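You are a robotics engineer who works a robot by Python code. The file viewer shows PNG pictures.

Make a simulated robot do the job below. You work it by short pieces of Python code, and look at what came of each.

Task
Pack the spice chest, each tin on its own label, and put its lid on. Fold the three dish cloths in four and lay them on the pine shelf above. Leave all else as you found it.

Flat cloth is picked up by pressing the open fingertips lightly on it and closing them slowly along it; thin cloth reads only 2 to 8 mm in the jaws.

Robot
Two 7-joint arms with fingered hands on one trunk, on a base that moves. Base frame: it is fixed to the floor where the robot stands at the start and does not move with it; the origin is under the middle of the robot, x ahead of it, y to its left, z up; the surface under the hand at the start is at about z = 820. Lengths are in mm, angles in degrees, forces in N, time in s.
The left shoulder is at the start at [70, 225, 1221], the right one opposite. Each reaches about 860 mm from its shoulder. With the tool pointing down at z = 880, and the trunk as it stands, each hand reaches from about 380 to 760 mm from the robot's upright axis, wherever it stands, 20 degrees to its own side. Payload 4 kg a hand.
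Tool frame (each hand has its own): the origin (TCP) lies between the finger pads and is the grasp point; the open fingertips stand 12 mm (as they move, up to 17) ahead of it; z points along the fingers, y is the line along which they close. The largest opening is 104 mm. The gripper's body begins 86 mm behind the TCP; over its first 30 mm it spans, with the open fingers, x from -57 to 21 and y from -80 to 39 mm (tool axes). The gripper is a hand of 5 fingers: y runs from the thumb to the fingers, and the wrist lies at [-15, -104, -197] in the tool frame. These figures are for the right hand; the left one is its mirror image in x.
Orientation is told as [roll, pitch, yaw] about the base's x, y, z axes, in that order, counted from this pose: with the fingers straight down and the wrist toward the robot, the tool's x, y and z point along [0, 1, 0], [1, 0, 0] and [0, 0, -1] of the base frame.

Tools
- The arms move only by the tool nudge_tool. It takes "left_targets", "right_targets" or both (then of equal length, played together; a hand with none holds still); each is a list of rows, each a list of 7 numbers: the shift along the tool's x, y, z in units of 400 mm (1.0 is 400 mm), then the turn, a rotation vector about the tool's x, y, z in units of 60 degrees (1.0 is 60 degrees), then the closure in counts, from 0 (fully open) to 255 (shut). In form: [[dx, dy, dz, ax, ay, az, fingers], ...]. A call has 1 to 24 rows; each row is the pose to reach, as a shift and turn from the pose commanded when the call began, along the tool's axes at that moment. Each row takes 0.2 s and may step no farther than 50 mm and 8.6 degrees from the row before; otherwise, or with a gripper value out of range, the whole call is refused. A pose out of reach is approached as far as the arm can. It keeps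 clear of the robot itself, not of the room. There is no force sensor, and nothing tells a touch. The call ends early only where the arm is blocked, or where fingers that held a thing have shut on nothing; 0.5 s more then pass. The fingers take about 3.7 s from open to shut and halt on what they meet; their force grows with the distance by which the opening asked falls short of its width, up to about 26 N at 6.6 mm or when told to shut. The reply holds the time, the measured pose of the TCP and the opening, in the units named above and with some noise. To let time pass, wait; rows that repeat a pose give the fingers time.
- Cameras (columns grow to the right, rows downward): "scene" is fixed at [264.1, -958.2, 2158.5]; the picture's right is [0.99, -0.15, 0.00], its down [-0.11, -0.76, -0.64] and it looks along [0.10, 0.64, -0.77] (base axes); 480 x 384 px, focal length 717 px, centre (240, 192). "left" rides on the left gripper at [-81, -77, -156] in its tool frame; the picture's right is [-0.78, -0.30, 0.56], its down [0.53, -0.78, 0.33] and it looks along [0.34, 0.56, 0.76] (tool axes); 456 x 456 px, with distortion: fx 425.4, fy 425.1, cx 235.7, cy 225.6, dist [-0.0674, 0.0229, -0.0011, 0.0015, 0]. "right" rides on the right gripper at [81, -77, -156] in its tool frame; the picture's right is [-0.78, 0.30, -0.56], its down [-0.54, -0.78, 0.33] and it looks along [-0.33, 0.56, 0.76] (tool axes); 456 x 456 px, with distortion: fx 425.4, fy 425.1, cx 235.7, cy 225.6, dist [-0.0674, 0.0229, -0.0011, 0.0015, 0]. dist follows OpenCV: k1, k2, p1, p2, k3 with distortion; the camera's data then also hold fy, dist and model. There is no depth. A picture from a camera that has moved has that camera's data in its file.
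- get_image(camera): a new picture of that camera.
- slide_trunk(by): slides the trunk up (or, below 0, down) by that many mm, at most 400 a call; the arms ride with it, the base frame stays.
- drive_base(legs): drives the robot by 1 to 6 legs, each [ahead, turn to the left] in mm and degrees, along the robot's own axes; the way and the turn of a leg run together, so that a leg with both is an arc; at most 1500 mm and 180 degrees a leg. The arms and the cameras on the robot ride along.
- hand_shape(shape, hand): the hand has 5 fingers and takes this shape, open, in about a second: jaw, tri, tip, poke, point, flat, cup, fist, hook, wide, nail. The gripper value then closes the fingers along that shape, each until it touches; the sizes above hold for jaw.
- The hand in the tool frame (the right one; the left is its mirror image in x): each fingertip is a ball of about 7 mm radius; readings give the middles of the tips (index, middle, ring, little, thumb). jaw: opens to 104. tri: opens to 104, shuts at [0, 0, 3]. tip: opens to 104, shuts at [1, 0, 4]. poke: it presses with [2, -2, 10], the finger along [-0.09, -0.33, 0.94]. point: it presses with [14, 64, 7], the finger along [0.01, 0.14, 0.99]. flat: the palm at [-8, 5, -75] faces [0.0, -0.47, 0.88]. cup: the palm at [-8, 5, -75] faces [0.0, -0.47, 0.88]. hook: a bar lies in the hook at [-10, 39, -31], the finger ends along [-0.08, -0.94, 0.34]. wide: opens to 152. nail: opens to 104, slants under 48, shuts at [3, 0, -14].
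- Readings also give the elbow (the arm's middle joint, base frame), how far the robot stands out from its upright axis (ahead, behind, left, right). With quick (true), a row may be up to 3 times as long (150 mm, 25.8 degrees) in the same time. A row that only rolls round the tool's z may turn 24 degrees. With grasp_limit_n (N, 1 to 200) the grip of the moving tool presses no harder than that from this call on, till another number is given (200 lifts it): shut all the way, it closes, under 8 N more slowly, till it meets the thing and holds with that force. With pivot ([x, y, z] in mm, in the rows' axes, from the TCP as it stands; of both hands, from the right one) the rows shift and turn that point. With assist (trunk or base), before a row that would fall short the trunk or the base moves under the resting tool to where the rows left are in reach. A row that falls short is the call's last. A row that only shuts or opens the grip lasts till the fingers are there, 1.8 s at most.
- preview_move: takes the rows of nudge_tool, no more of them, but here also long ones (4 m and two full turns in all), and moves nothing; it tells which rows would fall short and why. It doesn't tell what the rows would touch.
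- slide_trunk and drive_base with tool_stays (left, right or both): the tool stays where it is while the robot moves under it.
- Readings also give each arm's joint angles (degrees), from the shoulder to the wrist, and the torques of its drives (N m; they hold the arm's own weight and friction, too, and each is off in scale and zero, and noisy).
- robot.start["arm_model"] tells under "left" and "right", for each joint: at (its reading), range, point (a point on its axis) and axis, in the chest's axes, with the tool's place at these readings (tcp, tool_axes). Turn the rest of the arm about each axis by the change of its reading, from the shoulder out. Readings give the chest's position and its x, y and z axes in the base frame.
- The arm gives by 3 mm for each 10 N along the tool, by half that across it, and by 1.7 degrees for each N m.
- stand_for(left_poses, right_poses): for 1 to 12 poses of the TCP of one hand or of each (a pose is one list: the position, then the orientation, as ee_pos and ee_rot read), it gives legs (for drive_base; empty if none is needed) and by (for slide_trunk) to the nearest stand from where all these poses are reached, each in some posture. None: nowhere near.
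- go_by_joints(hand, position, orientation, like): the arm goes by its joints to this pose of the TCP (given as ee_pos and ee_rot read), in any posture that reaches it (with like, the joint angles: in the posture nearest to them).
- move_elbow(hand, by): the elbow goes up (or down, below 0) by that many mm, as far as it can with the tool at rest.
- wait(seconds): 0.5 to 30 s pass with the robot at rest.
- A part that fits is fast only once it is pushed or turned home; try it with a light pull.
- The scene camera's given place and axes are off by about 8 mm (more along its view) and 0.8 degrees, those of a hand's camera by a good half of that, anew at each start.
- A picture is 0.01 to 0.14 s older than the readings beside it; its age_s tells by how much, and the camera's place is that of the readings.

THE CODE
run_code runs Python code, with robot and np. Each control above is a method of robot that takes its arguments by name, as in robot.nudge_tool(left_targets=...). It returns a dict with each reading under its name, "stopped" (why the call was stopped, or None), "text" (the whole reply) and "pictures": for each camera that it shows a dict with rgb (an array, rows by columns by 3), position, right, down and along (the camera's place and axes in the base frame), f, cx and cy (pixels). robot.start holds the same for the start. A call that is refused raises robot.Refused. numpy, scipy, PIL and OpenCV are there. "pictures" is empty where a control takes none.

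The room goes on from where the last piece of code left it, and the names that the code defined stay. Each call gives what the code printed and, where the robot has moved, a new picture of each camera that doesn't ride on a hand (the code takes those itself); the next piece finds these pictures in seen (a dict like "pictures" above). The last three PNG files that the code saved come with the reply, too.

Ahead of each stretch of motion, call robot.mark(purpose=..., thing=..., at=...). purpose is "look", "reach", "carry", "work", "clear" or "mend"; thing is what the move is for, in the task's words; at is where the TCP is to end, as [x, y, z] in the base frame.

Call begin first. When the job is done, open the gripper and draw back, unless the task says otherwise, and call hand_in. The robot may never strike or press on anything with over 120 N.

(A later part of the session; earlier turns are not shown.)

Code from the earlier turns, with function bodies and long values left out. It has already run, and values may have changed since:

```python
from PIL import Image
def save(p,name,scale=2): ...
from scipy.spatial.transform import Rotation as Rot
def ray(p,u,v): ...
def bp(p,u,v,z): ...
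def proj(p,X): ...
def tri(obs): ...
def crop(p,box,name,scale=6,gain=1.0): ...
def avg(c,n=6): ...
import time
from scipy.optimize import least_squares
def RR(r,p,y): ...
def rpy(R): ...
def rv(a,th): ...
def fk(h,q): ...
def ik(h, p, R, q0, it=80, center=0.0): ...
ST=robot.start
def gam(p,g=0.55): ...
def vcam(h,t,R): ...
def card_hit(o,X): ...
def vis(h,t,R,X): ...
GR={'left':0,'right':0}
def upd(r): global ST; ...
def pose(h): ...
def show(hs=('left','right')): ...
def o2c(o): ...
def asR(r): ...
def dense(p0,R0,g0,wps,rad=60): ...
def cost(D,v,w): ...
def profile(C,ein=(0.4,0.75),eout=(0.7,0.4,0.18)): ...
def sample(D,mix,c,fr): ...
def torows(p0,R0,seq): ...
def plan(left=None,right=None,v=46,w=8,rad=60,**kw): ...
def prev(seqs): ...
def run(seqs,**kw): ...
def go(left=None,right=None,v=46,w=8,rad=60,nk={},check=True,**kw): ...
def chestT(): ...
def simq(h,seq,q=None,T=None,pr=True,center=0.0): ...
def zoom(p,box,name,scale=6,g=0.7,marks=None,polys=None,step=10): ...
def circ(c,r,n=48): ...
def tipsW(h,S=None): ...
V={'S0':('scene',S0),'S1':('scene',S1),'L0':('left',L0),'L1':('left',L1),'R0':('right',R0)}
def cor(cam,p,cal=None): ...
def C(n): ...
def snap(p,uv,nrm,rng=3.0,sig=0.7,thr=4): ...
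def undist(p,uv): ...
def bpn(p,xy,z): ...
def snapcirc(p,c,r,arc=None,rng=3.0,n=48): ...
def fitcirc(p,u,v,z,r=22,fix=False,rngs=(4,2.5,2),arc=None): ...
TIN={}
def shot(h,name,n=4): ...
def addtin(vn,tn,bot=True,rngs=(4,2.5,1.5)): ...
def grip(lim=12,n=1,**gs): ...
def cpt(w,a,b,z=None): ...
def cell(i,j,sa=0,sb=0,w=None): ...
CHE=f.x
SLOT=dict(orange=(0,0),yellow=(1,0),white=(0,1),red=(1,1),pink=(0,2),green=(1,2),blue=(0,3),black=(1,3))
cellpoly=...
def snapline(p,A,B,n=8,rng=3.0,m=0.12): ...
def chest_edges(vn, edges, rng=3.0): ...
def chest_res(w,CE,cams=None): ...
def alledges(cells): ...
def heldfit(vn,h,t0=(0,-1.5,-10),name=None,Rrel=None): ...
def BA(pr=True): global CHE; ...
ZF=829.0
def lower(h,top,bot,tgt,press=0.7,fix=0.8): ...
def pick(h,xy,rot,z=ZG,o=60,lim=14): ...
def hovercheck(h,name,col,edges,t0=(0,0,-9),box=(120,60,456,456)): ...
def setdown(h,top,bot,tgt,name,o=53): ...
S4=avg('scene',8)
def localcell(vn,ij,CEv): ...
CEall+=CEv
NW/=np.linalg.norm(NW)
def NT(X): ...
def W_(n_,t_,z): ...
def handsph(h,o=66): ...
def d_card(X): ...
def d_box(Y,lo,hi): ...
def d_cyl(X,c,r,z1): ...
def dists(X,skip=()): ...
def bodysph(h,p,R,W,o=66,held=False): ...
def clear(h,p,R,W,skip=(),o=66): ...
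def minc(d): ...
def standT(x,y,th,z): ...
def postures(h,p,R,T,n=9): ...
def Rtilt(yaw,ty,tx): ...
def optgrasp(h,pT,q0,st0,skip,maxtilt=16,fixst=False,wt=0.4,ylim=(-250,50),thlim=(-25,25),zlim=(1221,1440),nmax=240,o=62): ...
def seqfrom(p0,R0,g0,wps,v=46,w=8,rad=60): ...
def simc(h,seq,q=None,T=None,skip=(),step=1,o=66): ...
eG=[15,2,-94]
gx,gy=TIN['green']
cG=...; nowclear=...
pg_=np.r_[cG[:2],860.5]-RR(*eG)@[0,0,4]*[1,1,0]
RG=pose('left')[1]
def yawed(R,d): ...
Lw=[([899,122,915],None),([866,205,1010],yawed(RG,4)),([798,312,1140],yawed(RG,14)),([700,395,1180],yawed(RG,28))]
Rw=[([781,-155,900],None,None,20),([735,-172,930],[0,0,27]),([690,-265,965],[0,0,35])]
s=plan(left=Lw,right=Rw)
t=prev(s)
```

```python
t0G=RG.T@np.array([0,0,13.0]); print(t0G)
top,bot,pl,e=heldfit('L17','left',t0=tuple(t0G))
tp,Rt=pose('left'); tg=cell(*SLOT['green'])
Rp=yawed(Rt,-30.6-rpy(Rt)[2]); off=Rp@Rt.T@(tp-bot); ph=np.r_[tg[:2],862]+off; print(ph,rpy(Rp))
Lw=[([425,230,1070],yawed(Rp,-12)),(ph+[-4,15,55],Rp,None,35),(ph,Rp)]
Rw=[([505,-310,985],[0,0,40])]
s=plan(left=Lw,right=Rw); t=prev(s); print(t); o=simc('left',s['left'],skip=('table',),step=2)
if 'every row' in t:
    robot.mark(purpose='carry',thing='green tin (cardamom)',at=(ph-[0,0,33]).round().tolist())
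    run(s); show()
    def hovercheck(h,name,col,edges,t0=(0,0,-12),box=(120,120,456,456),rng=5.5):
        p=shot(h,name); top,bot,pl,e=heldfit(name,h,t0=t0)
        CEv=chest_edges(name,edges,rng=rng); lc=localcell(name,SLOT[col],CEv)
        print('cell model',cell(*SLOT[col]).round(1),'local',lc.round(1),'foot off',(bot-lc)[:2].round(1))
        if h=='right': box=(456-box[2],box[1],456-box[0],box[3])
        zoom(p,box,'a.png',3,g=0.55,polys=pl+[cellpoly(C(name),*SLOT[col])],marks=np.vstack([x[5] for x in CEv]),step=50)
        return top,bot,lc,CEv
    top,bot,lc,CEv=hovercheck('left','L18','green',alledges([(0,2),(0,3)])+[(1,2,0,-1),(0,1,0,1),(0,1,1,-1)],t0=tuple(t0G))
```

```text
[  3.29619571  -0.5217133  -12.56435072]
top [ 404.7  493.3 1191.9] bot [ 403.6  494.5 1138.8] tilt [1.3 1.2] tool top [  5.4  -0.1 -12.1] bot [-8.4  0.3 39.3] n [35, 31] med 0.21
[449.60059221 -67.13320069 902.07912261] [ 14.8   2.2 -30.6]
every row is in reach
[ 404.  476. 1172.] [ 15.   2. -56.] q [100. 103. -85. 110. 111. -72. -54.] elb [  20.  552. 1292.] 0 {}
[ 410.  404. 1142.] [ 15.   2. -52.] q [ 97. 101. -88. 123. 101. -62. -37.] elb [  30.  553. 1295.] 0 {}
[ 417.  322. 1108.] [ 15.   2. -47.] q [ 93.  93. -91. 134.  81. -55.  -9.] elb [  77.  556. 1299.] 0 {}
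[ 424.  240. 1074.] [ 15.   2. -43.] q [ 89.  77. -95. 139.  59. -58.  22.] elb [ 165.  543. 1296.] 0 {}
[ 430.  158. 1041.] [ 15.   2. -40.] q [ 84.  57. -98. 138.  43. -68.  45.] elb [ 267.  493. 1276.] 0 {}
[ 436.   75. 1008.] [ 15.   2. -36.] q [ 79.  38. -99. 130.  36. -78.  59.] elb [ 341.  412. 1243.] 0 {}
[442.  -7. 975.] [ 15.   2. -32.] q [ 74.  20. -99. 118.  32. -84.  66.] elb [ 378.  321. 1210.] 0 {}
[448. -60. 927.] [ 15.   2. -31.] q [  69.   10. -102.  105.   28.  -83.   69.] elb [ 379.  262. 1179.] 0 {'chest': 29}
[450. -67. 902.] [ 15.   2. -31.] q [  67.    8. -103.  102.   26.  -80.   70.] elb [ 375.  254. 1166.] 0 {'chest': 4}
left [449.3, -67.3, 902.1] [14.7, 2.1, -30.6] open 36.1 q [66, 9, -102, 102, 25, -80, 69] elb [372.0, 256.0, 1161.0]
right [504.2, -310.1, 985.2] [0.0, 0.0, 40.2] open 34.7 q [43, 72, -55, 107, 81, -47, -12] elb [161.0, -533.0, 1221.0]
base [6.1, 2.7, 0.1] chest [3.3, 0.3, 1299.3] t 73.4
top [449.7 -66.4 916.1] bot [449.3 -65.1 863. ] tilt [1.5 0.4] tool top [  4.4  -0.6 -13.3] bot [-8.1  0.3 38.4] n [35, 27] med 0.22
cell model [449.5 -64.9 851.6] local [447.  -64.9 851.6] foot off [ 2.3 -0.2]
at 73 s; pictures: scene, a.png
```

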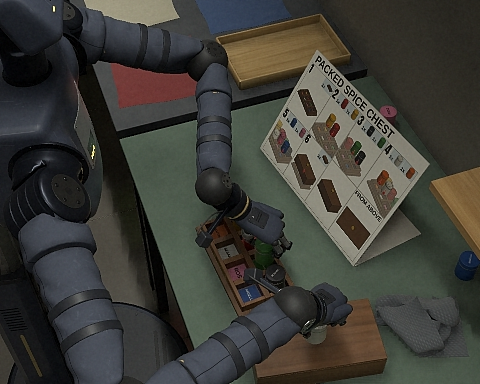

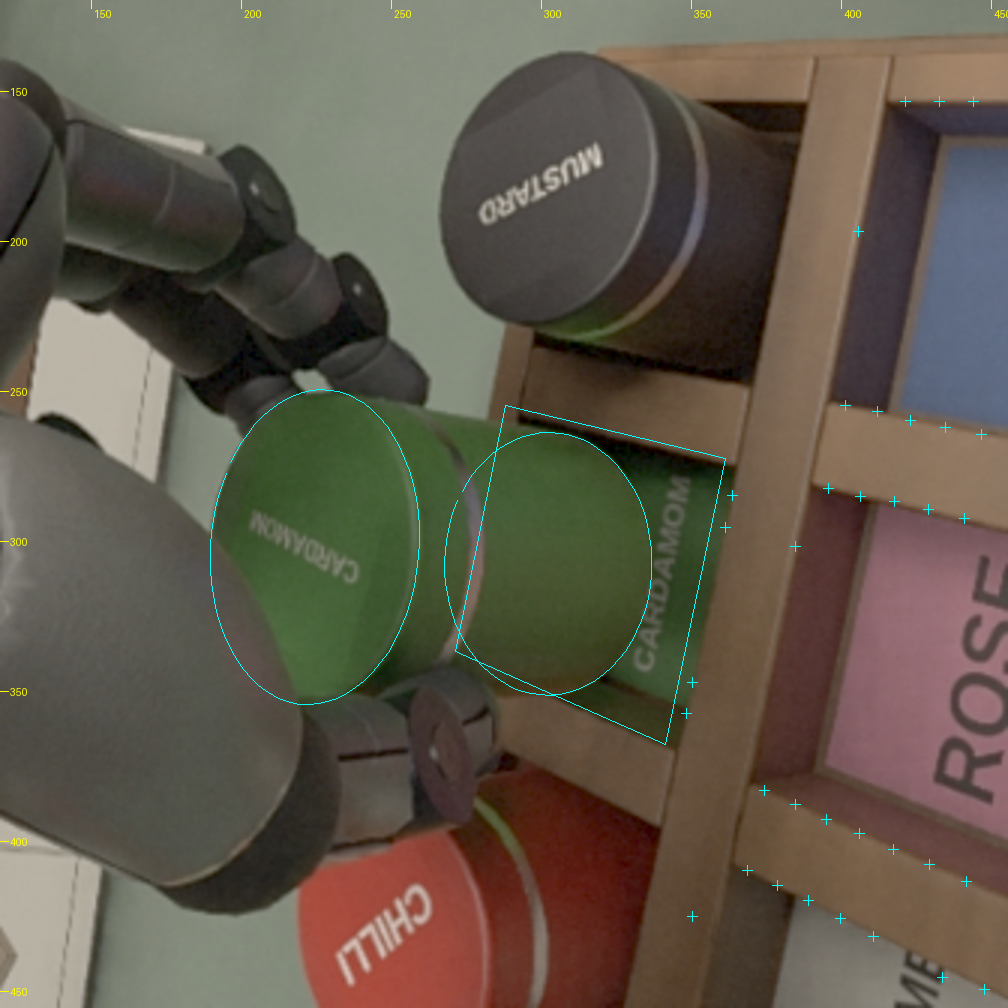

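```python
CEv=chest_edges('L18',alledges([(0,2),(0,3)])+[(1,2,0,-1),(0,1,0,1),(0,1,1,-1)],rng=7.5)
CEall+=CEv
CEall+=chest_edges('L7',alledges([(0,0),(1,0)])+[(0,1,0,1),(0,1,1,1)],rng=5)+chest_edges('L5',alledges([(0,1),(1,2),(0,2)]),rng=5)
S5=avg('scene',8); V['S5']=('scene',S5)
import inspect
src_old=BA
f=least_squares(lambda w:chest_res(w,CEall),CHE,loss='cauchy',f_scale=0.7); print(f.x.round(2))
for vn in sorted({x[0] for x in CEall}):
    ce_=[x for x in CEall if x[0]==vn]
    for zz in (851.5,848.5):
        g=least_squares(lambda w:np.r_[chest_res(np.r_[w,CHE[3:5],zz],ce_),(w-CHE[:3])/[5,5,.3]],CHE[:3],loss='cauchy',f_scale=0.7); print(vn,zz,g.x.round(1),np.median(np.abs(g.fun)).round(2),end=' | ')
    print()
_ls=least_squares
def least_squares(f,x0,**k):
    if 'max_nfev' in k: k.update(max_nfev=30,x_scale='jac')
    return _ls(f,x0,**k)
t0=time.time(); BA(); print(time.time()-t0)
top,bot,pl,e=heldfit('L18','left',t0=tuple(t0G)); print(cell(1,2),localcell('L18',(1,2),CEv))
```

```text
[412.28 -43.14  14.42  59.88  47.41 851.41]
L0 851.5 [413.1 -43.3  14.4] 0.06 | L0 848.5 [414.2 -43.   14.4] 0.07 | 
L11 851.5 [412.2 -43.1  14.4] 0.18 | L11 848.5 [413.4 -42.6  14.3] 0.39 | 
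L18 851.5 [410.4 -43.3  14.5] 0.15 | L18 848.5 [411.7 -42.2  14.4] 0.36 | 
L4 851.5 [412.5 -43.1  14.2] 0.37 | L4 848.5 [413.9 -43.9  14.3] 0.36 | 
L5 851.5 [412.6 -43.1  14.4] 0.42 | L5 848.5 [414.1 -43.6  14.5] 0.41 | 
L7 851.5 [411.9 -43.2  14.6] 0.23 | L7 848.5 [413.9 -44.5  14.5] 0.42 | 
L8 851.5 [412.1 -43.2  14.4] 0.16 | L8 848.5 [413.3 -43.3  14.4] 0.34 | 
S2 851.5 [413.3 -43.3  14.5] 0.11 | S2 848.5 [413.6 -41.1  14.5] 0.11 | 
scene [-2.47 -0.28  0.3   0.26  0.09  0.22] +- [3.24 2.69 2.13 0.09 0.11 0.06]
left [-1.99  0.44  1.16 -0.19 -0.48  0.17] +- [0.65 0.67 0.83 0.09 0.1  0.08]
right [ 4.25  4.64 -0.12 -0.    0.55  0.01] +- [0.92 0.86 1.   0.13 0.13 0.14]
{'zt': 821.4, 'h': 53.2, 'r': 21.8, 'rb': 22.0, 'fl': 9.5} [1.  0.4 0.  0.2]
chest [413.1 -43.   14.4  60.1  47.6 851.1] [0.5 0.5 0.1 0.1 0.1 0.9]
{'black': [294.5, 349.3], 'blue': [890.0, -146.0], 'green': [902.8, 118.0], 'orange': [391.2, 247.0], 'pink': [847.2, 332.3], 'red': [619.3, 410.3], 'white': [781.9, -154.2], 'yellow': [361.1, 149.1]}
bad [('S0', 1.5)]
6.968351125717163
top [445.6 -68.6 920.3] bot [443.5 -68.5 867.1] tilt [0.1 2.3] tool top [  1.7  -3.2 -18.2] bot [-12.8  -3.1  33. ] n [32, 17] med 0.45
[449.66164195 -64.60321606 851.10930754] [447.18648924 -64.61028311 851.10930754]
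at 73 s; pictures: none, as the robot has not moved
```

```python
top,bot,pl,e=heldfit('L18','left',t0=(4.4,-0.6,-13.3))
S6=seen['scene']; V['S6']=('scene',S6)
for vn in ['S5']:
    ce_=chest_edges(vn,alledges([(0,0),(0,1)])+[(0,2,0,-1),(0,3,0,-1)],rng=2)
    g=least_squares(lambda w:np.r_[chest_res(np.r_[w,CHE[3:]],ce_),(w-CHE[:3])/[5,5,.3]],CHE[:3],loss='cauchy',f_scale=0.3); print(g.x,np.median(np.abs(g.fun)))
ce_=[x for x in CEall if x[0]=='S2']; g=least_squares(lambda w:np.r_[chest_res(np.r_[w,CHE[3:]],ce_),(w-CHE[:3])/[5,5,.3]],CHE[:3],loss='cauchy',f_scale=0.3); print(g.x)
zoom(V['L18'][1],(170,220,400,400),'a.png',5,g=0.5,polys=pl,marks=e,step=50)
im=np.hstack([gam(S4)['rgb'][205:300,190:260],gam(S5)['rgb'][205:300,190:260],np.clip(128+2*(S5['rgb'][205:300,190:260].astype(int)-S4['rgb'][205:300,190:260]),0,255).astype(np.uint8)]); Image.fromarray(im).resize((1260,570),Image.BICUBIC).save('b.png')
```

```text
top [449.5 -66.4 916.3] bot [449.3 -65.  863.1] tilt [1.5 0.2] tool top [  4.4  -0.8 -13.5] bot [-8.   0.3 38.3] n [35, 28] med 0.19
[412.71775963 -42.66109075  14.48272077] 0.14251183627601463
[413.29422826 -43.00950357  14.43543397]
at 73 s; pictures: a.png, b.png
```

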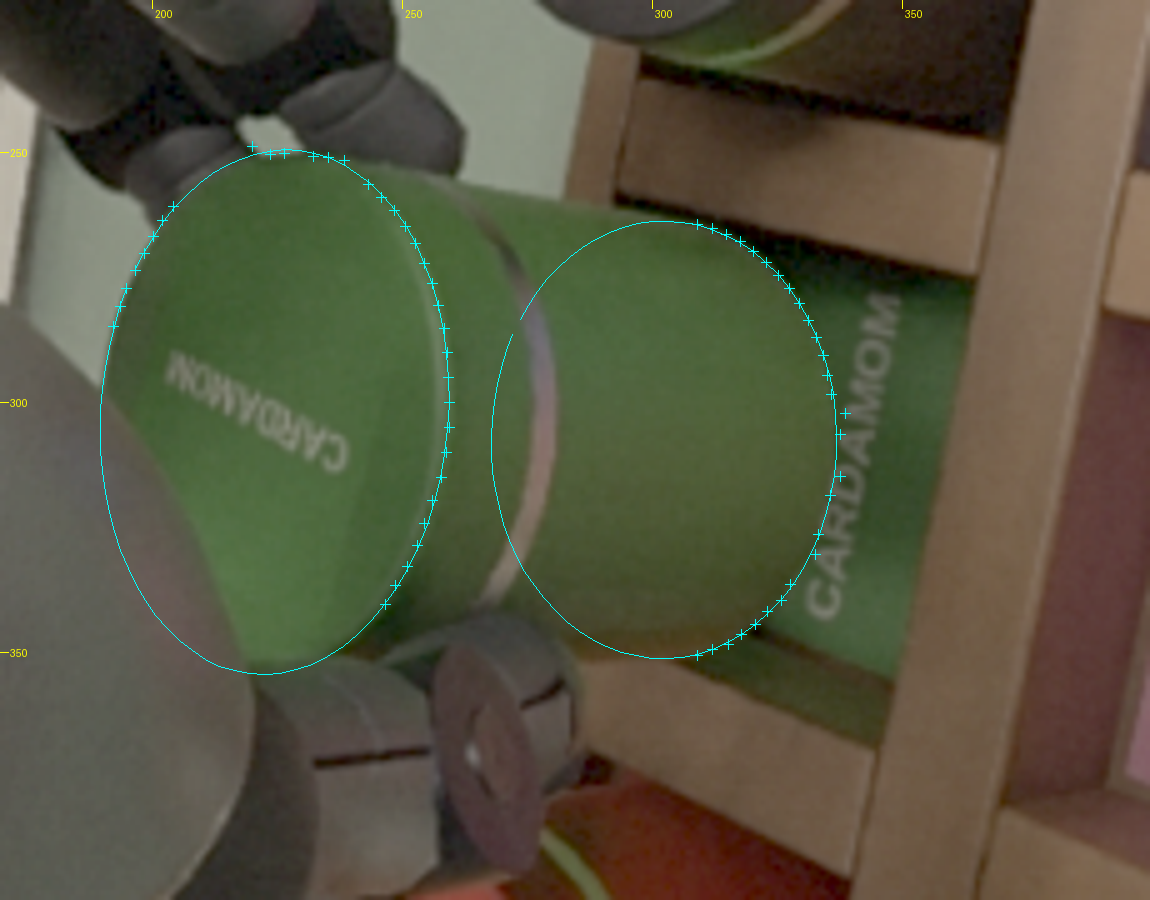

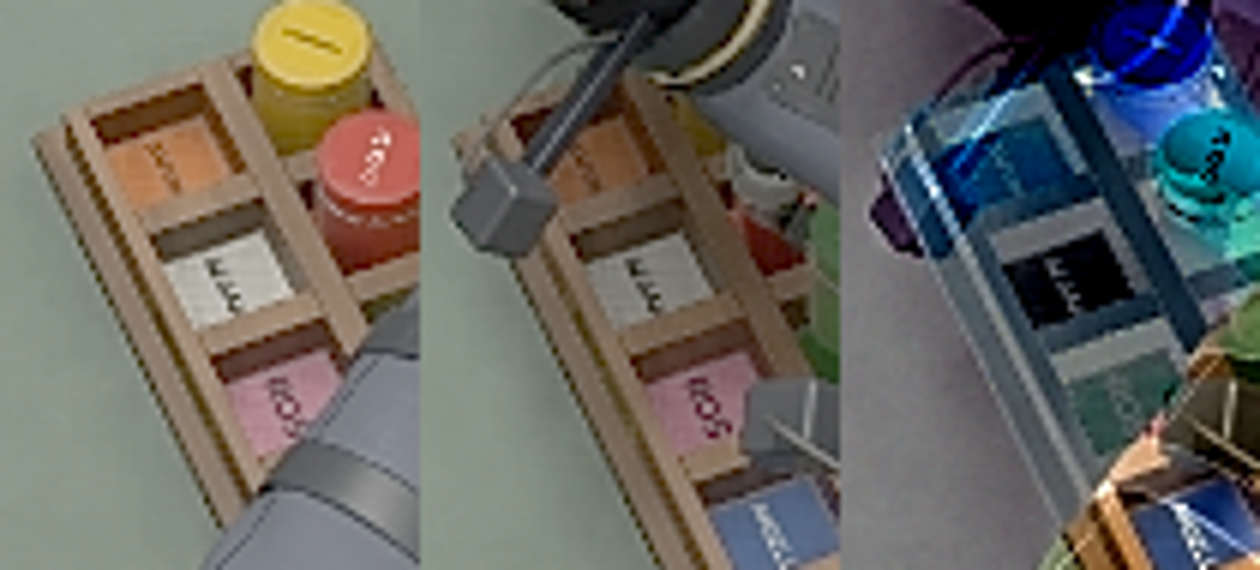

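```python
def lower(h,top,bot,tgt,press=0.7,fix=0.8,dyaw=0):
    tp,Rt=pose(h); ax=(top-bot)/np.linalg.norm(top-bot); w=np.cross(ax,[0,0,1])*fix; M=Rot.from_euler('z',dyaw,degrees=True).as_matrix()@Rot.from_rotvec(w).as_matrix()
    off=M@(tp-bot); Rn=M@Rt; z1=CHE[5]+5; seq=[]; n=max(1,int(np.ceil(abs(dyaw)/7)),2 if bot[2]-z1>6 else 1)
    for k in range(1,n):
        f=k/n; Mk=Rot.from_rotvec(Rot.from_matrix(M).as_rotvec()*f).as_matrix(); g=min(1,f*1.5)
        seq.append((np.r_[bot[:2]+(tgt[:2]-bot[:2])*g,bot[2]+(z1-bot[2])*f]+Mk@(tp-bot),Mk@Rt,GR[h]))
    for z in [z1,z1-3,z1-11,ZF+6,ZF+1.5,ZF-press]: seq.append((np.r_[tgt[:2],z]+off,Rn,GR[h]))
    return run({h:seq})
def setdown(h,top,bot,tgt,name,o=53,dyaw=0):
    tp,Rt=pose(h); t0=Rt.T@(top-tp)
    r=lower(h,top,bot,np.array(tgt),dyaw=dyaw); p=shot(h,name,2)
    tp,bt,pl,e=heldfit(name,h,t0=tuple(t0))
    zoom(p,(0,0,456,456),'a.png',2,g=0.55,polys=pl,step=50)
    if r['stopped'] or tp[2]>886: raise RuntimeError('tin not down')
    robot.mark(purpose='clear',thing='tin',at=list(pose(h)[0]+[0,0,50]))
    grip(14,**{h:o2c(o)})
ZF=829.5
setdown('left',top,bot,[447.7,-64.6],'L19',dyaw=18); show(['left'])
```

```text
top [448.7 -65.  883.9] bot [449.8 -66.5 830.7] tilt [-1.6 -1.2] tool top [  5.2  -0.2 -13.2] bot [-8.8  2.2 38.1] n [41, 8] med 0.38
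left [448.3, -66.0, 868.0] [14.0, 1.2, -12.7] open 52.9 q [60, 4, -101, 94, 21, -89, 82] elb [356.0, 228.0, 1129.0]
base [6.1, 2.7, 0.1] chest [3.2, 0.2, 1299.8] t 76.8
at 77 s; pictures: scene, a.png
```

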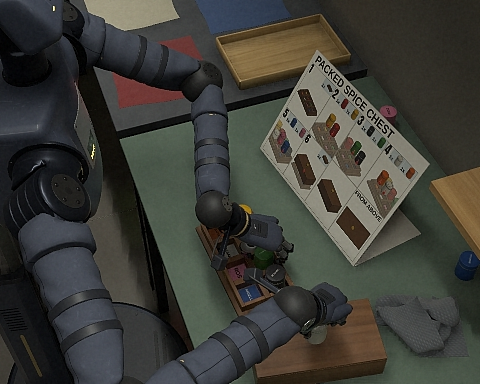

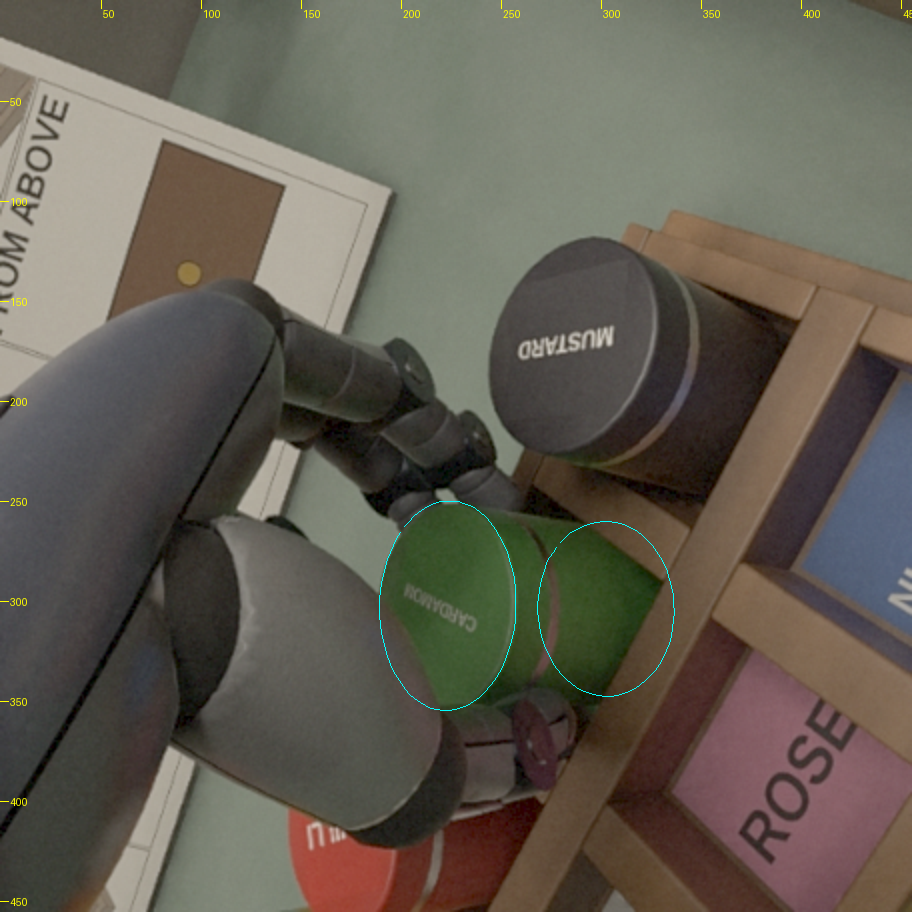

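```python
p0,Rl=pose('left'); tg=cell(*SLOT['white']); og=TIN['orange']
Lw=[(p0+[0,0,55],None,None,20),([og[0]+6,og[1]-30,935],[0,0,-25],o2c(66)),([*og,900],[0,0,-25],o2c(66))]
Rw=[([430,-170,975],[0,0,55]),([tg[0]+2,tg[1]-10,950],[0,0,65],None,30),([tg[0]-1.5,tg[1],903],[0,0,65])]
s=plan(left=Lw,right=Rw); t=prev(s); print(t); o=simc('left',s['left'],skip=('table',),step=3); o=simc('right',s['right'],skip=('table',),step=3)
if 'every row' in t:
    robot.mark(purpose='carry',thing='white tin (sesame)',at=[tg[0],tg[1],871])
    run(s); show()
    top,bot,lc,CEv=hovercheck('right','R8','white',alledges([(0,0)])+[(0,1,0,-1),(0,1,1,1),(0,2,0,-1),(0,2,1,1)],rng=7)
    shot('left','L20'); cO=addtin('L20','orange'); zoom(V['L20'][1],(0,0,456,456),'b.png',2,polys=[proj(C('L20'),circ(cO,22))],step=50)
```

```text
every row is in reach
[447. -61. 918.] [ 14.   1. -13.] q [ 63.   6. -98. 101.  25. -94.  80.] elb [ 367.  238. 1150.] 0 {'chest': 21}
[424.  71. 929.] [  7.   1. -19.] q [ 65.  35. -99. 125.  22. -81.  77.] elb [ 325.  400. 1177.] 0 {'chest': 32}
[400. 203. 934.] [  1.   0. -24.] q [  66.   69. -103.  133.   23.  -50.   64.] elb [ 198.  526. 1241.] 0 {}
[391. 247. 900.] [  0.   0. -25.] q [  63.   75. -106.  128.   19.  -38.   62.] elb [ 164.  539. 1247.] 0 {'orange': 21}
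[ 482. -268.  982.] [-0. -0. 45.] q [ 43.  71. -57. 113.  77. -48.  -8.] elb [ 166. -530. 1215.] 0 {}
[ 426. -156.  972.] [-0. -0. 56.] q [ 42.  61. -61. 124.  63. -53.   2.] elb [ 199. -504. 1175.] 0 {}
[382. -41. 950.] [ 0.  0. 64.] q [ 42.  42. -68. 126.  48. -62.  11.] elb [ 248. -434. 1113.] 0 {}
[375. -21. 903.] [ 0.  0. 65.] q [ 37.  39. -71. 121.  41. -58.  10.] elb [ 242. -415. 1089.] 0 {'chest': 8}
left [390.1, 247.2, 900.2] [0.0, 0.1, -24.8] open 64.1 q [63, 75, -106, 128, 19, -38, 62] elb [164.0, 539.0, 1248.0]
right [376.4, -21.1, 902.7] [0.2, -0.1, 64.8] open 34.4 q [37, 38, -71, 120, 42, -58, 10] elb [241.0, -415.0, 1087.0]
base [6.1, 2.7, 0.1] chest [3.1, 0.4, 1299.3] t 79.6
top [375.7 -22.4 916.7] bot [375.5 -22.7 863.5] tilt [-0.3  0.2] tool top [  0.1  -1.5 -14. ] bot [-0.  -1.9 39.2] n [45, 27] med 0.15
cell model [376.5 -21.4 851.1] local [376.6 -22.1 851.1] foot off [-1.1 -0.6]
L20 orange [389.9 245.9 874.6] 45 0.23 d [-1.4 -1.1]
at 80 s; pictures: scene, a.png, b.png
```

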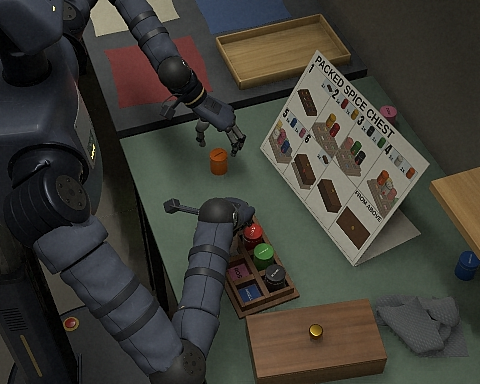

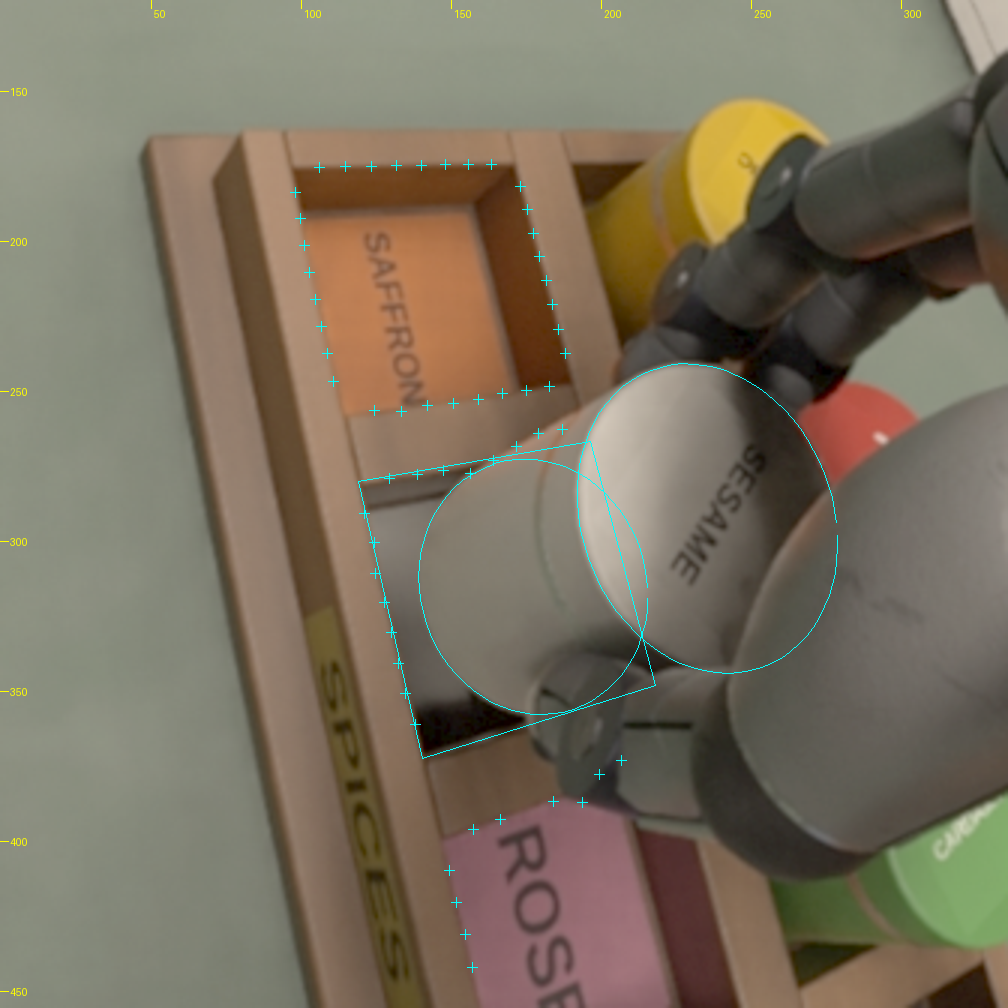

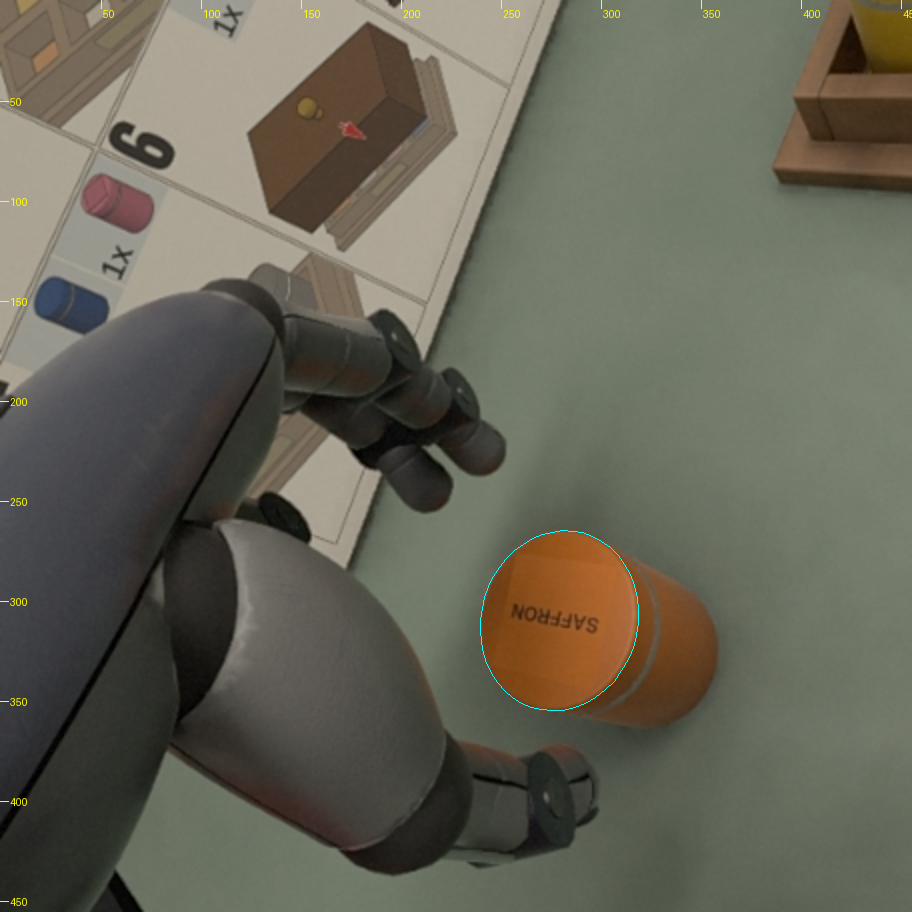

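```python
CEall+=CEv
setdown('right',top,bot,[376.5,-22.0],'R9')
robot.mark(purpose='reach',thing='orange tin (saffron)',at=[cO[0],cO[1],863])
pick('left',cO[:2],[0,0,-25],z=863)
tg=cell(*SLOT['orange']); pr,Rr=pose('right')
Lw=[([388,238,935],None,None,30),([tg[0],tg[1]+20,938],[0,0,-30],None,30),([tg[0]-1,tg[1],905],[0,0,-30.6])]
Rw=[(pr+[0,0,60],None,None,20),([440,-190,960],[0,0,45],o2c(66)),([480,-225,950],[0,-15,35],o2c(66))]
s=plan(left=Lw,right=Rw); t=prev(s); print(t)
for (a,_,_),(b,_,_) in zip(s['left'],s['right']): print(a.round(),b.round())
```

```text
top [375.  -22.4 887.3] bot [374.8 -23.1 834.1] tilt [-0.7  0.3] tool top [  0.9  -2.6 -17. ] bot [ 1.1 -3.7 36.2] n [43, 12] med 0.21
Traceback (most recent call last):
  File "code52", line 3, in <module>
    setdown('right',top,bot,[376.5,-22.0],'R9')
    ~~~~~~~^^^^^^^^^^^^^^^^^^^^^^^^^^^^^^^^^^^^
  File "code50", line 15, in setdown
    if r['stopped'] or tp[2]>886: raise RuntimeError('tin not down')
                                  ^^^^^^^^^^^^^^^^^^^^^^^^^^^^^^^^^^
RuntimeError: tin not down
at 81 s; pictures: scene, a.png
```

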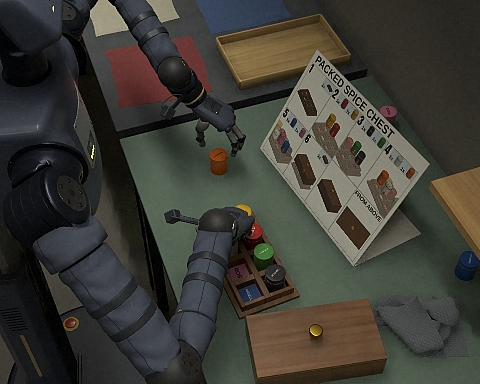

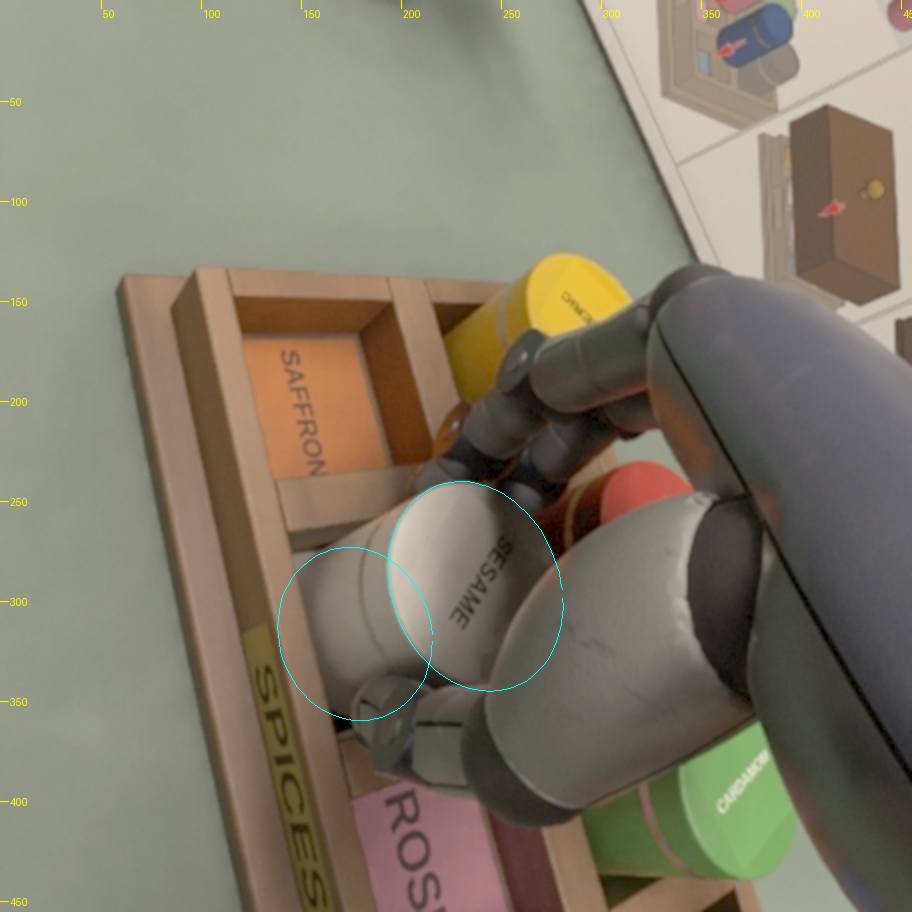

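```python
show(['right'])
assert ST['right_ee_pos'][2]<871
def setdown(h,top,bot,tgt,name,o=53,dyaw=0):
    tp,Rt=pose(h); t0=Rt.T@(top-tp); u0=proj(cor(h,vcam(h,tp,Rt)),top)[0]
    r=lower(h,top,bot,np.array(tgt),dyaw=dyaw); p=shot(h,name,2)
    t2,bt,pl,e=heldfit(name,h,t0=tuple(t0)); tp2,R2=pose(h); u1=proj(cor(h,vcam(h,tp2,R2)),t2)[0]
    zoom(p,(0,0,456,456),'a.png',2,g=0.55,polys=pl,step=50); zf=(tp2+R2@Rt.T@(bot-tp))[2]; print('px shift',(u1-u0).round(1),'foot z',zf.round(1))
    if r['stopped'] or np.linalg.norm(u1-u0)>5 or zf>ZF+2.5: raise RuntimeError('tin not down')
    robot.mark(purpose='clear',thing='tin',at=list(pose(h)[0]+[0,0,50]))
    grip(14,**{h:o2c(o)})
robot.mark(purpose='clear',thing='white tin (sesame)',at=[377,-21,930])
grip(14,right=o2c(53))
robot.mark(purpose='reach',thing='orange tin (saffron)',at=[cO[0],cO[1],863])
pick('left',cO[:2],[0,0,-25],z=863)
pB=np.r_[TIN['blue'],861]
LEFT_TINS=['blue','pink']
for mt in (12,18,25):
    optgrasp('right',pB,[48,25,-66,70,39,-46,23],(222,-20,-10,1300),('blue','table'),fixst=True,maxtilt=mt,nmax=300,wt=0.2)
optgrasp('right',pB,[48,25,-66,70,39,-46,23],(200,0,0,1300),('blue','table'),fixst=True,maxtilt=12,nmax=300,wt=0.2)
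pP=np.r_[TIN['pink'],861]
for st in [(222,-20,-10,1300),(200,0,0,1300)]:
  for mt in (2,12):
    optgrasp('left',pP,[60,50,-70,60,100,-50,-60],st,('pink','table'),fixst=True,maxtilt=mt,nmax=300,wt=0.2)
```

```text
right [377.1, -20.4, 870.3] [-0.3, -0.4, 64.8] open 34.7 q [35, 38, -73, 116, 39, -53, 9] elb [234.0, -412.0, 1080.0]
base [6.1, 2.7, 0.1] chest [2.7, 0.5, 1299.5] t 81.2
left gripped 37.5 [390.1, 246.1, 863.2]
right ok stand [ 222.  -20.  -10. 1300.] rot [12. -2. 16.] tilt 12 q [ 45.   1. -32.  48.  37. -49.  -5.] elb [ 493. -289. 1077.] {'card': 58, 'wall': 58, 'shelf': 58, 'rag': 15}
right ok stand [ 222.  -20.  -10. 1300.] rot [14. -5. 14.] tilt 15 q [ 43.   3. -34.  50.  40. -46.  -3.] elb [ 485. -298. 1070.] {'rag': 15}
right ok stand [ 222.  -20.  -10. 1300.] rot [14. -5. 14.] tilt 15 q [ 43.   2. -32.  50.  38. -46.  -4.] elb [ 484. -295. 1068.] {'card': 60, 'rag': 15}
right ok stand [ 200.    0.    0. 1300.] rot [12. -2. 16.] tilt 12 q [ 43.  17. -36.  56.  46. -48.   1.] elb [ 498. -310. 1077.] {'card': 58, 'wall': 58, 'shelf': 58, 'rag': 15}
left ok stand [ 222.  -20.  -10. 1300.] rot [  2.  -0. -75.] tilt 2 q [ 50.  53. -63.  46. 118. -64. -93.] elb [ 539.  411. 1171.] {'card': 38, 'wall': 19}
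left ok stand [ 222.  -20.  -10. 1300.] rot [ 12.   2. -90.] tilt 12 q [  49.   55.  -63.   50.  117.  -63. -109.] elb [ 532.  418. 1173.] {'card': 42, 'wall': 40}
left ok stand [ 200.    0.    0. 1300.] rot [  1.  -2. -26.] tilt 2 q [ 58.  47. -80.  63.  86. -30. -16.] elb [ 474.  454. 1175.] {'card': 23, 'wall': 17}
left ok stand [ 200.    0.    0. 1300.] rot [ 12.   3. -84.] tilt 12 q [  73.   33. -114.   33.  153.  -55. -114.] elb [ 542.  391. 1210.] {'card': 40, 'wall': 38}
at 86 s; pictures: scene
```

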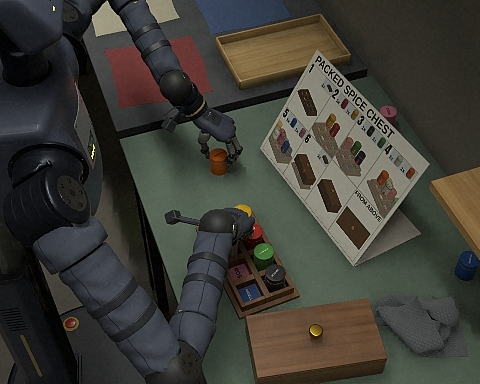

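```python
tg=cell(*SLOT['orange']); pr,Rr=pose('right')
Lw=[([388,238,935],None,None,30),([tg[0],tg[1]+20,938],[0,0,-30],None,30),([tg[0]-1,tg[1],905],[0,0,-30.6])]
Rw=[(pr+[0,0,60],None,None,20),([440,-170,950],[0,0,48],o2c(66)),([500,-215,945],[0,0,30],o2c(66))]
s=plan(left=Lw,right=Rw); t=prev(s); print(t)
print([int(np.linalg.norm(a-b)) for (a,_,_),(b,_,_) in zip(s['left'],s['right'])])
if 'every row' in t:
    robot.mark(purpose='carry',thing='orange tin (saffron)',at=[tg[0],tg[1],872])
    run(s); show()
    top,bot,lc,CEv=hovercheck('left','L21','orange',[(0,0,0,-1),(0,0,1,-1),(0,1,0,-1),(0,2,0,-1),(0,2,1,-1),(0,3,1,1),(0,0,1,1)],rng=7,t0=(0,0,-11))
o,d=ray(C('L14'),178,22); X=o+d*(972-o@NW)/(d@NW); print('bracket end',NT(X))
for mt in (1,6): optgrasp('right',pB,[45,1,-32,48,37,-49,-5],(222,-20,-10,1300),('blue','table'),fixst=True,maxtilt=mt,nmax=300,wt=0.2)
```

```text
every row is in reach
[265, 263, 274, 276, 280, 285, 281, 282, 287, 290]
left [358.6, 36.1, 905.1] [-0.2, 0.0, -30.7] open 37.8 q [59, 37, -104, 130, 14, -71, 76] elb [306.0, 408.0, 1154.0]
right [500.5, -215.0, 944.1] [0.3, 0.1, 30.3] open 66.1 q [39, 59, -57, 114, 50, -53, 22] elb [198.0, -498.0, 1164.0]
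base [6.1, 2.7, 0.1] chest [2.9, 0.2, 1300.4] t 88.5
top [358.2  36.1 917.1] bot [356.9  35.8 863.9] tilt [-0.3  1.4] tool top [ -0.3  -0.3 -12. ] bot [-1.  -1.3 41.2] n [45, 31] med 0.13
cell model [361.6  36.8 851.1] local [359.4  36.6 851.1] foot off [-2.5 -0.8]
bracket end [[ 972.         -331.13261263 1033.87949216]]
right ok stand [ 222.  -20.  -10. 1300.] rot [ 1.  0. 22.] tilt 1 q [ 47.  -0. -38.  48.  31. -51.  -5.] elb [ 503. -285. 1087.] {'card': 35, 'wall': 56, 'shelf': 44, 'rag': 15}
right ok stand [ 222.  -20.  -10. 1300.] rot [ 6.  1. 20.] tilt 6 q [ 44.  -9. -11.  45.  18. -56. -18.] elb [ 497. -238. 1079.] {'card': 47, 'wall': 56, 'shelf': 47, 'rag': 15}
at 89 s; pictures: scene, a.png
```

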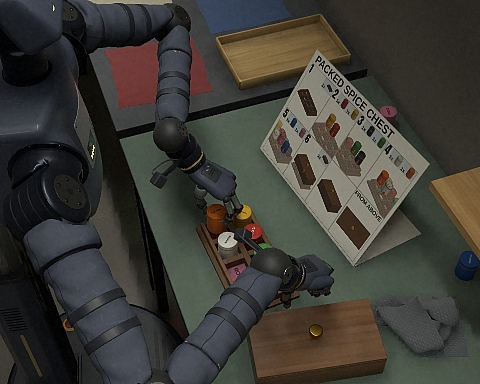

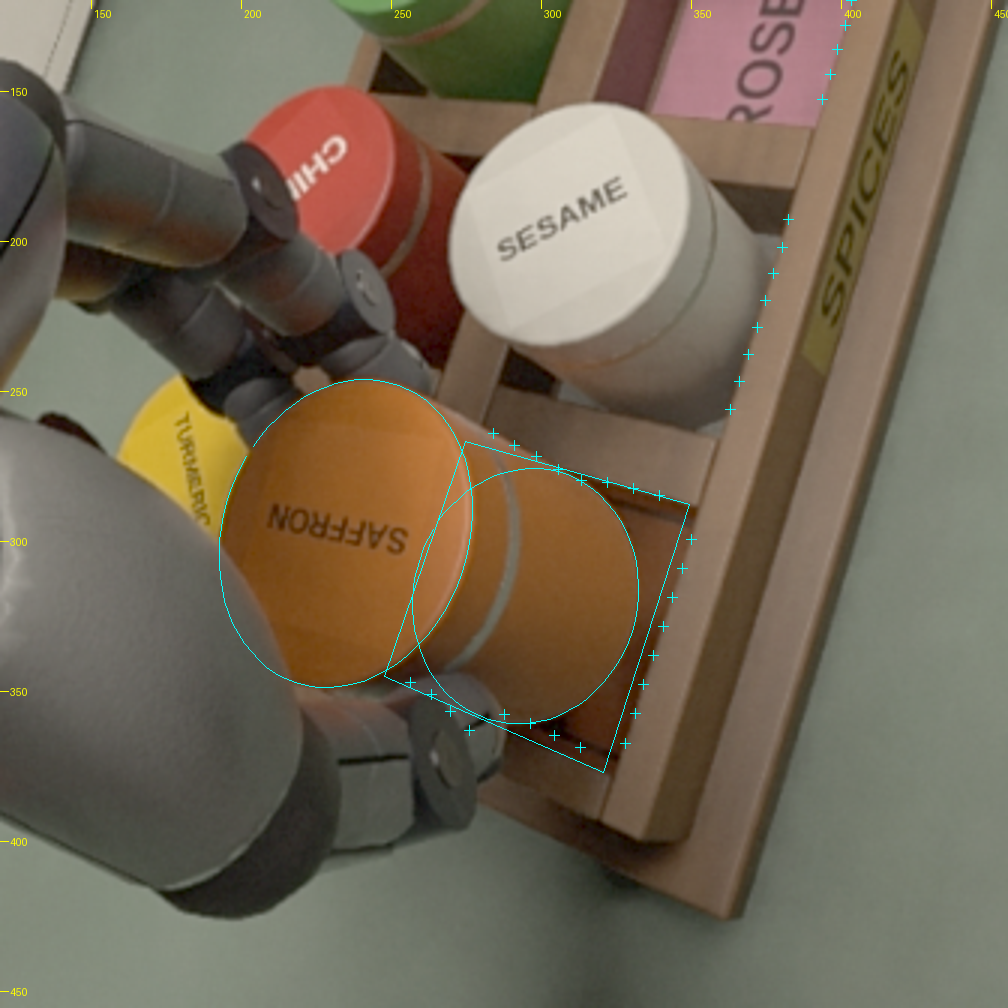

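```python
setdown('left',top,bot,[359.6,36.6],'L22',o=51)
p0,Rl=pose('left')
Lw=[(p0+[0,0,60],None,None,20),([385,260,1040],[4,-2,-42],o2c(66)),([402,490,1150],[8,-3,-58],o2c(66))]
s=plan(left=Lw); t=prev(s); print(t); o=simc('left',s['left'],skip=('table',),step=2)
qS2=o[-1][0]; TB=standT(221,-19,-10,1300); tt,RS2,_,_=fk('left',qS2); pS2=TB[0]+TB[1]@tt; RS2=TB[1]@RS2; print(pS2,rpy(RS2))
px,py=TIN['pink']; eP=[10,0,-85]
sq=seqfrom(pS2,RS2,0,[([800,400,1060],[10,0,-80]),([px-2,py+5,930],eP),([px,py,861],eP)]); o=simc('left',sq,qS2,TB,skip=('table','pink'))
```

```text
top [361.2  37.4 885. ] bot [360.5  37.3 831.8] tilt [-0.1  0.8] tool top [ -0.1  -0.3 -12.9] bot [-1.2 -1.9 40.3] n [45, 17] med 0.16
px shift [-1.7 -0.3] foot z 830.8
every row is in reach
[361.  37. 888.] [  1.  -1. -31.] q [  56.   37. -104.  127.   10.  -70.   76.] elb [ 300.  407. 1144.] 0 {'chest': -7}
[365.  74. 948.] [  1.  -1. -33.] q [  64.   46. -102.  137.   19.  -69.   71.] elb [ 291.  449. 1190.] 0 {}
[374. 155. 988.] [  2.  -2. -37.] q [  73.   66. -103.  142.   30.  -54.   56.] elb [ 217.  519. 1253.] 0 {}
[ 382.  235. 1028.] [  4.  -2. -41.] q [  84.   85. -104.  141.   55.  -43.   25.] elb [ 119.  553. 1291.] 0 {}
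[ 389.  316. 1067.] [  5.  -2. -46.] q [ 90.  98. -99. 133.  88. -44. -15.] elb [  45.  555. 1298.] 0 {}
[ 395.  397. 1106.] [  6.  -3. -52.] q [ 94. 103. -94. 120. 110. -56. -43.] elb [  16.  551. 1295.] 0 {}
[ 400.  466. 1139.] [  8.  -3. -56.] q [ 97. 103. -91. 106. 119. -68. -60.] elb [  19.  552. 1293.] 0 {}
[ 402.  490. 1150.] [  8.  -3. -58.] q [ 98. 102. -89. 100. 121. -73. -64.] elb [  25.  553. 1294.] 0 {}
[ 698.67962764  394.1933993  1149.59093994] [  8.00182252  -3.00789584 -67.95998846]
[ 711.  395. 1139.] [  8.  -3. -69.] q [ 98. 100. -91.  98. 122. -72. -67.] elb [ 351.  520. 1295.] 0 {}
[ 734.  396. 1118.] [  9.  -2. -72.] q [ 96.  95. -94.  93. 123. -70. -73.] elb [ 376.  518. 1298.] 0 {}
[ 765.  398. 1090.] [  9.  -1. -76.] q [ 94.  89. -97.  85. 125. -68. -81.] elb [ 412.  511. 1300.] 0 {}
[ 792.  394. 1059.] [ 10.  -0. -79.] q [  91.   83. -100.   78.  129.  -66.  -88.] elb [ 446.  500. 1298.] 0 {}
[ 812.  382. 1024.] [ 10.  -0. -81.] q [  88.   77. -102.   72.  132.  -63.  -94.] elb [ 474.  487. 1292.] 0 {}
[825. 366. 989.] [ 10.   0. -83.] q [  83.   73. -103.   69.  135.  -60.  -98.] elb [ 497.  475. 1282.] 0 {}
[837. 348. 953.] [ 10.   0. -84.] q [  79.   67. -103.   64.  139.  -57. -102.] elb [ 520.  459. 1268.] 0 {'wall': 42}
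[845. 337. 914.] [ 10.   0. -85.] q [  74.   62. -103.   58.  142.  -55. -107.] elb [ 538.  442. 1248.] 0 {'wall': 37}
[846. 334. 885.] [ 10.   0. -85.] q [  70.   59. -102.   54.  145.  -55. -111.] elb [ 546.  430. 1232.] 0 {'wall': 36}
[847. 333. 868.] [ 10.   0. -85.] q [  67.   57. -101.   51.  146.  -54. -113.] elb [ 550.  423. 1222.] 0 {'wall': 35}
[847. 332. 861.] [ 10.   0. -85.] q [  66.   57. -101.   49.  147.  -54. -114.] elb [ 552.  420. 1217.] 0 {'wall': 35}
at 92 s; pictures: scene, a.png
```

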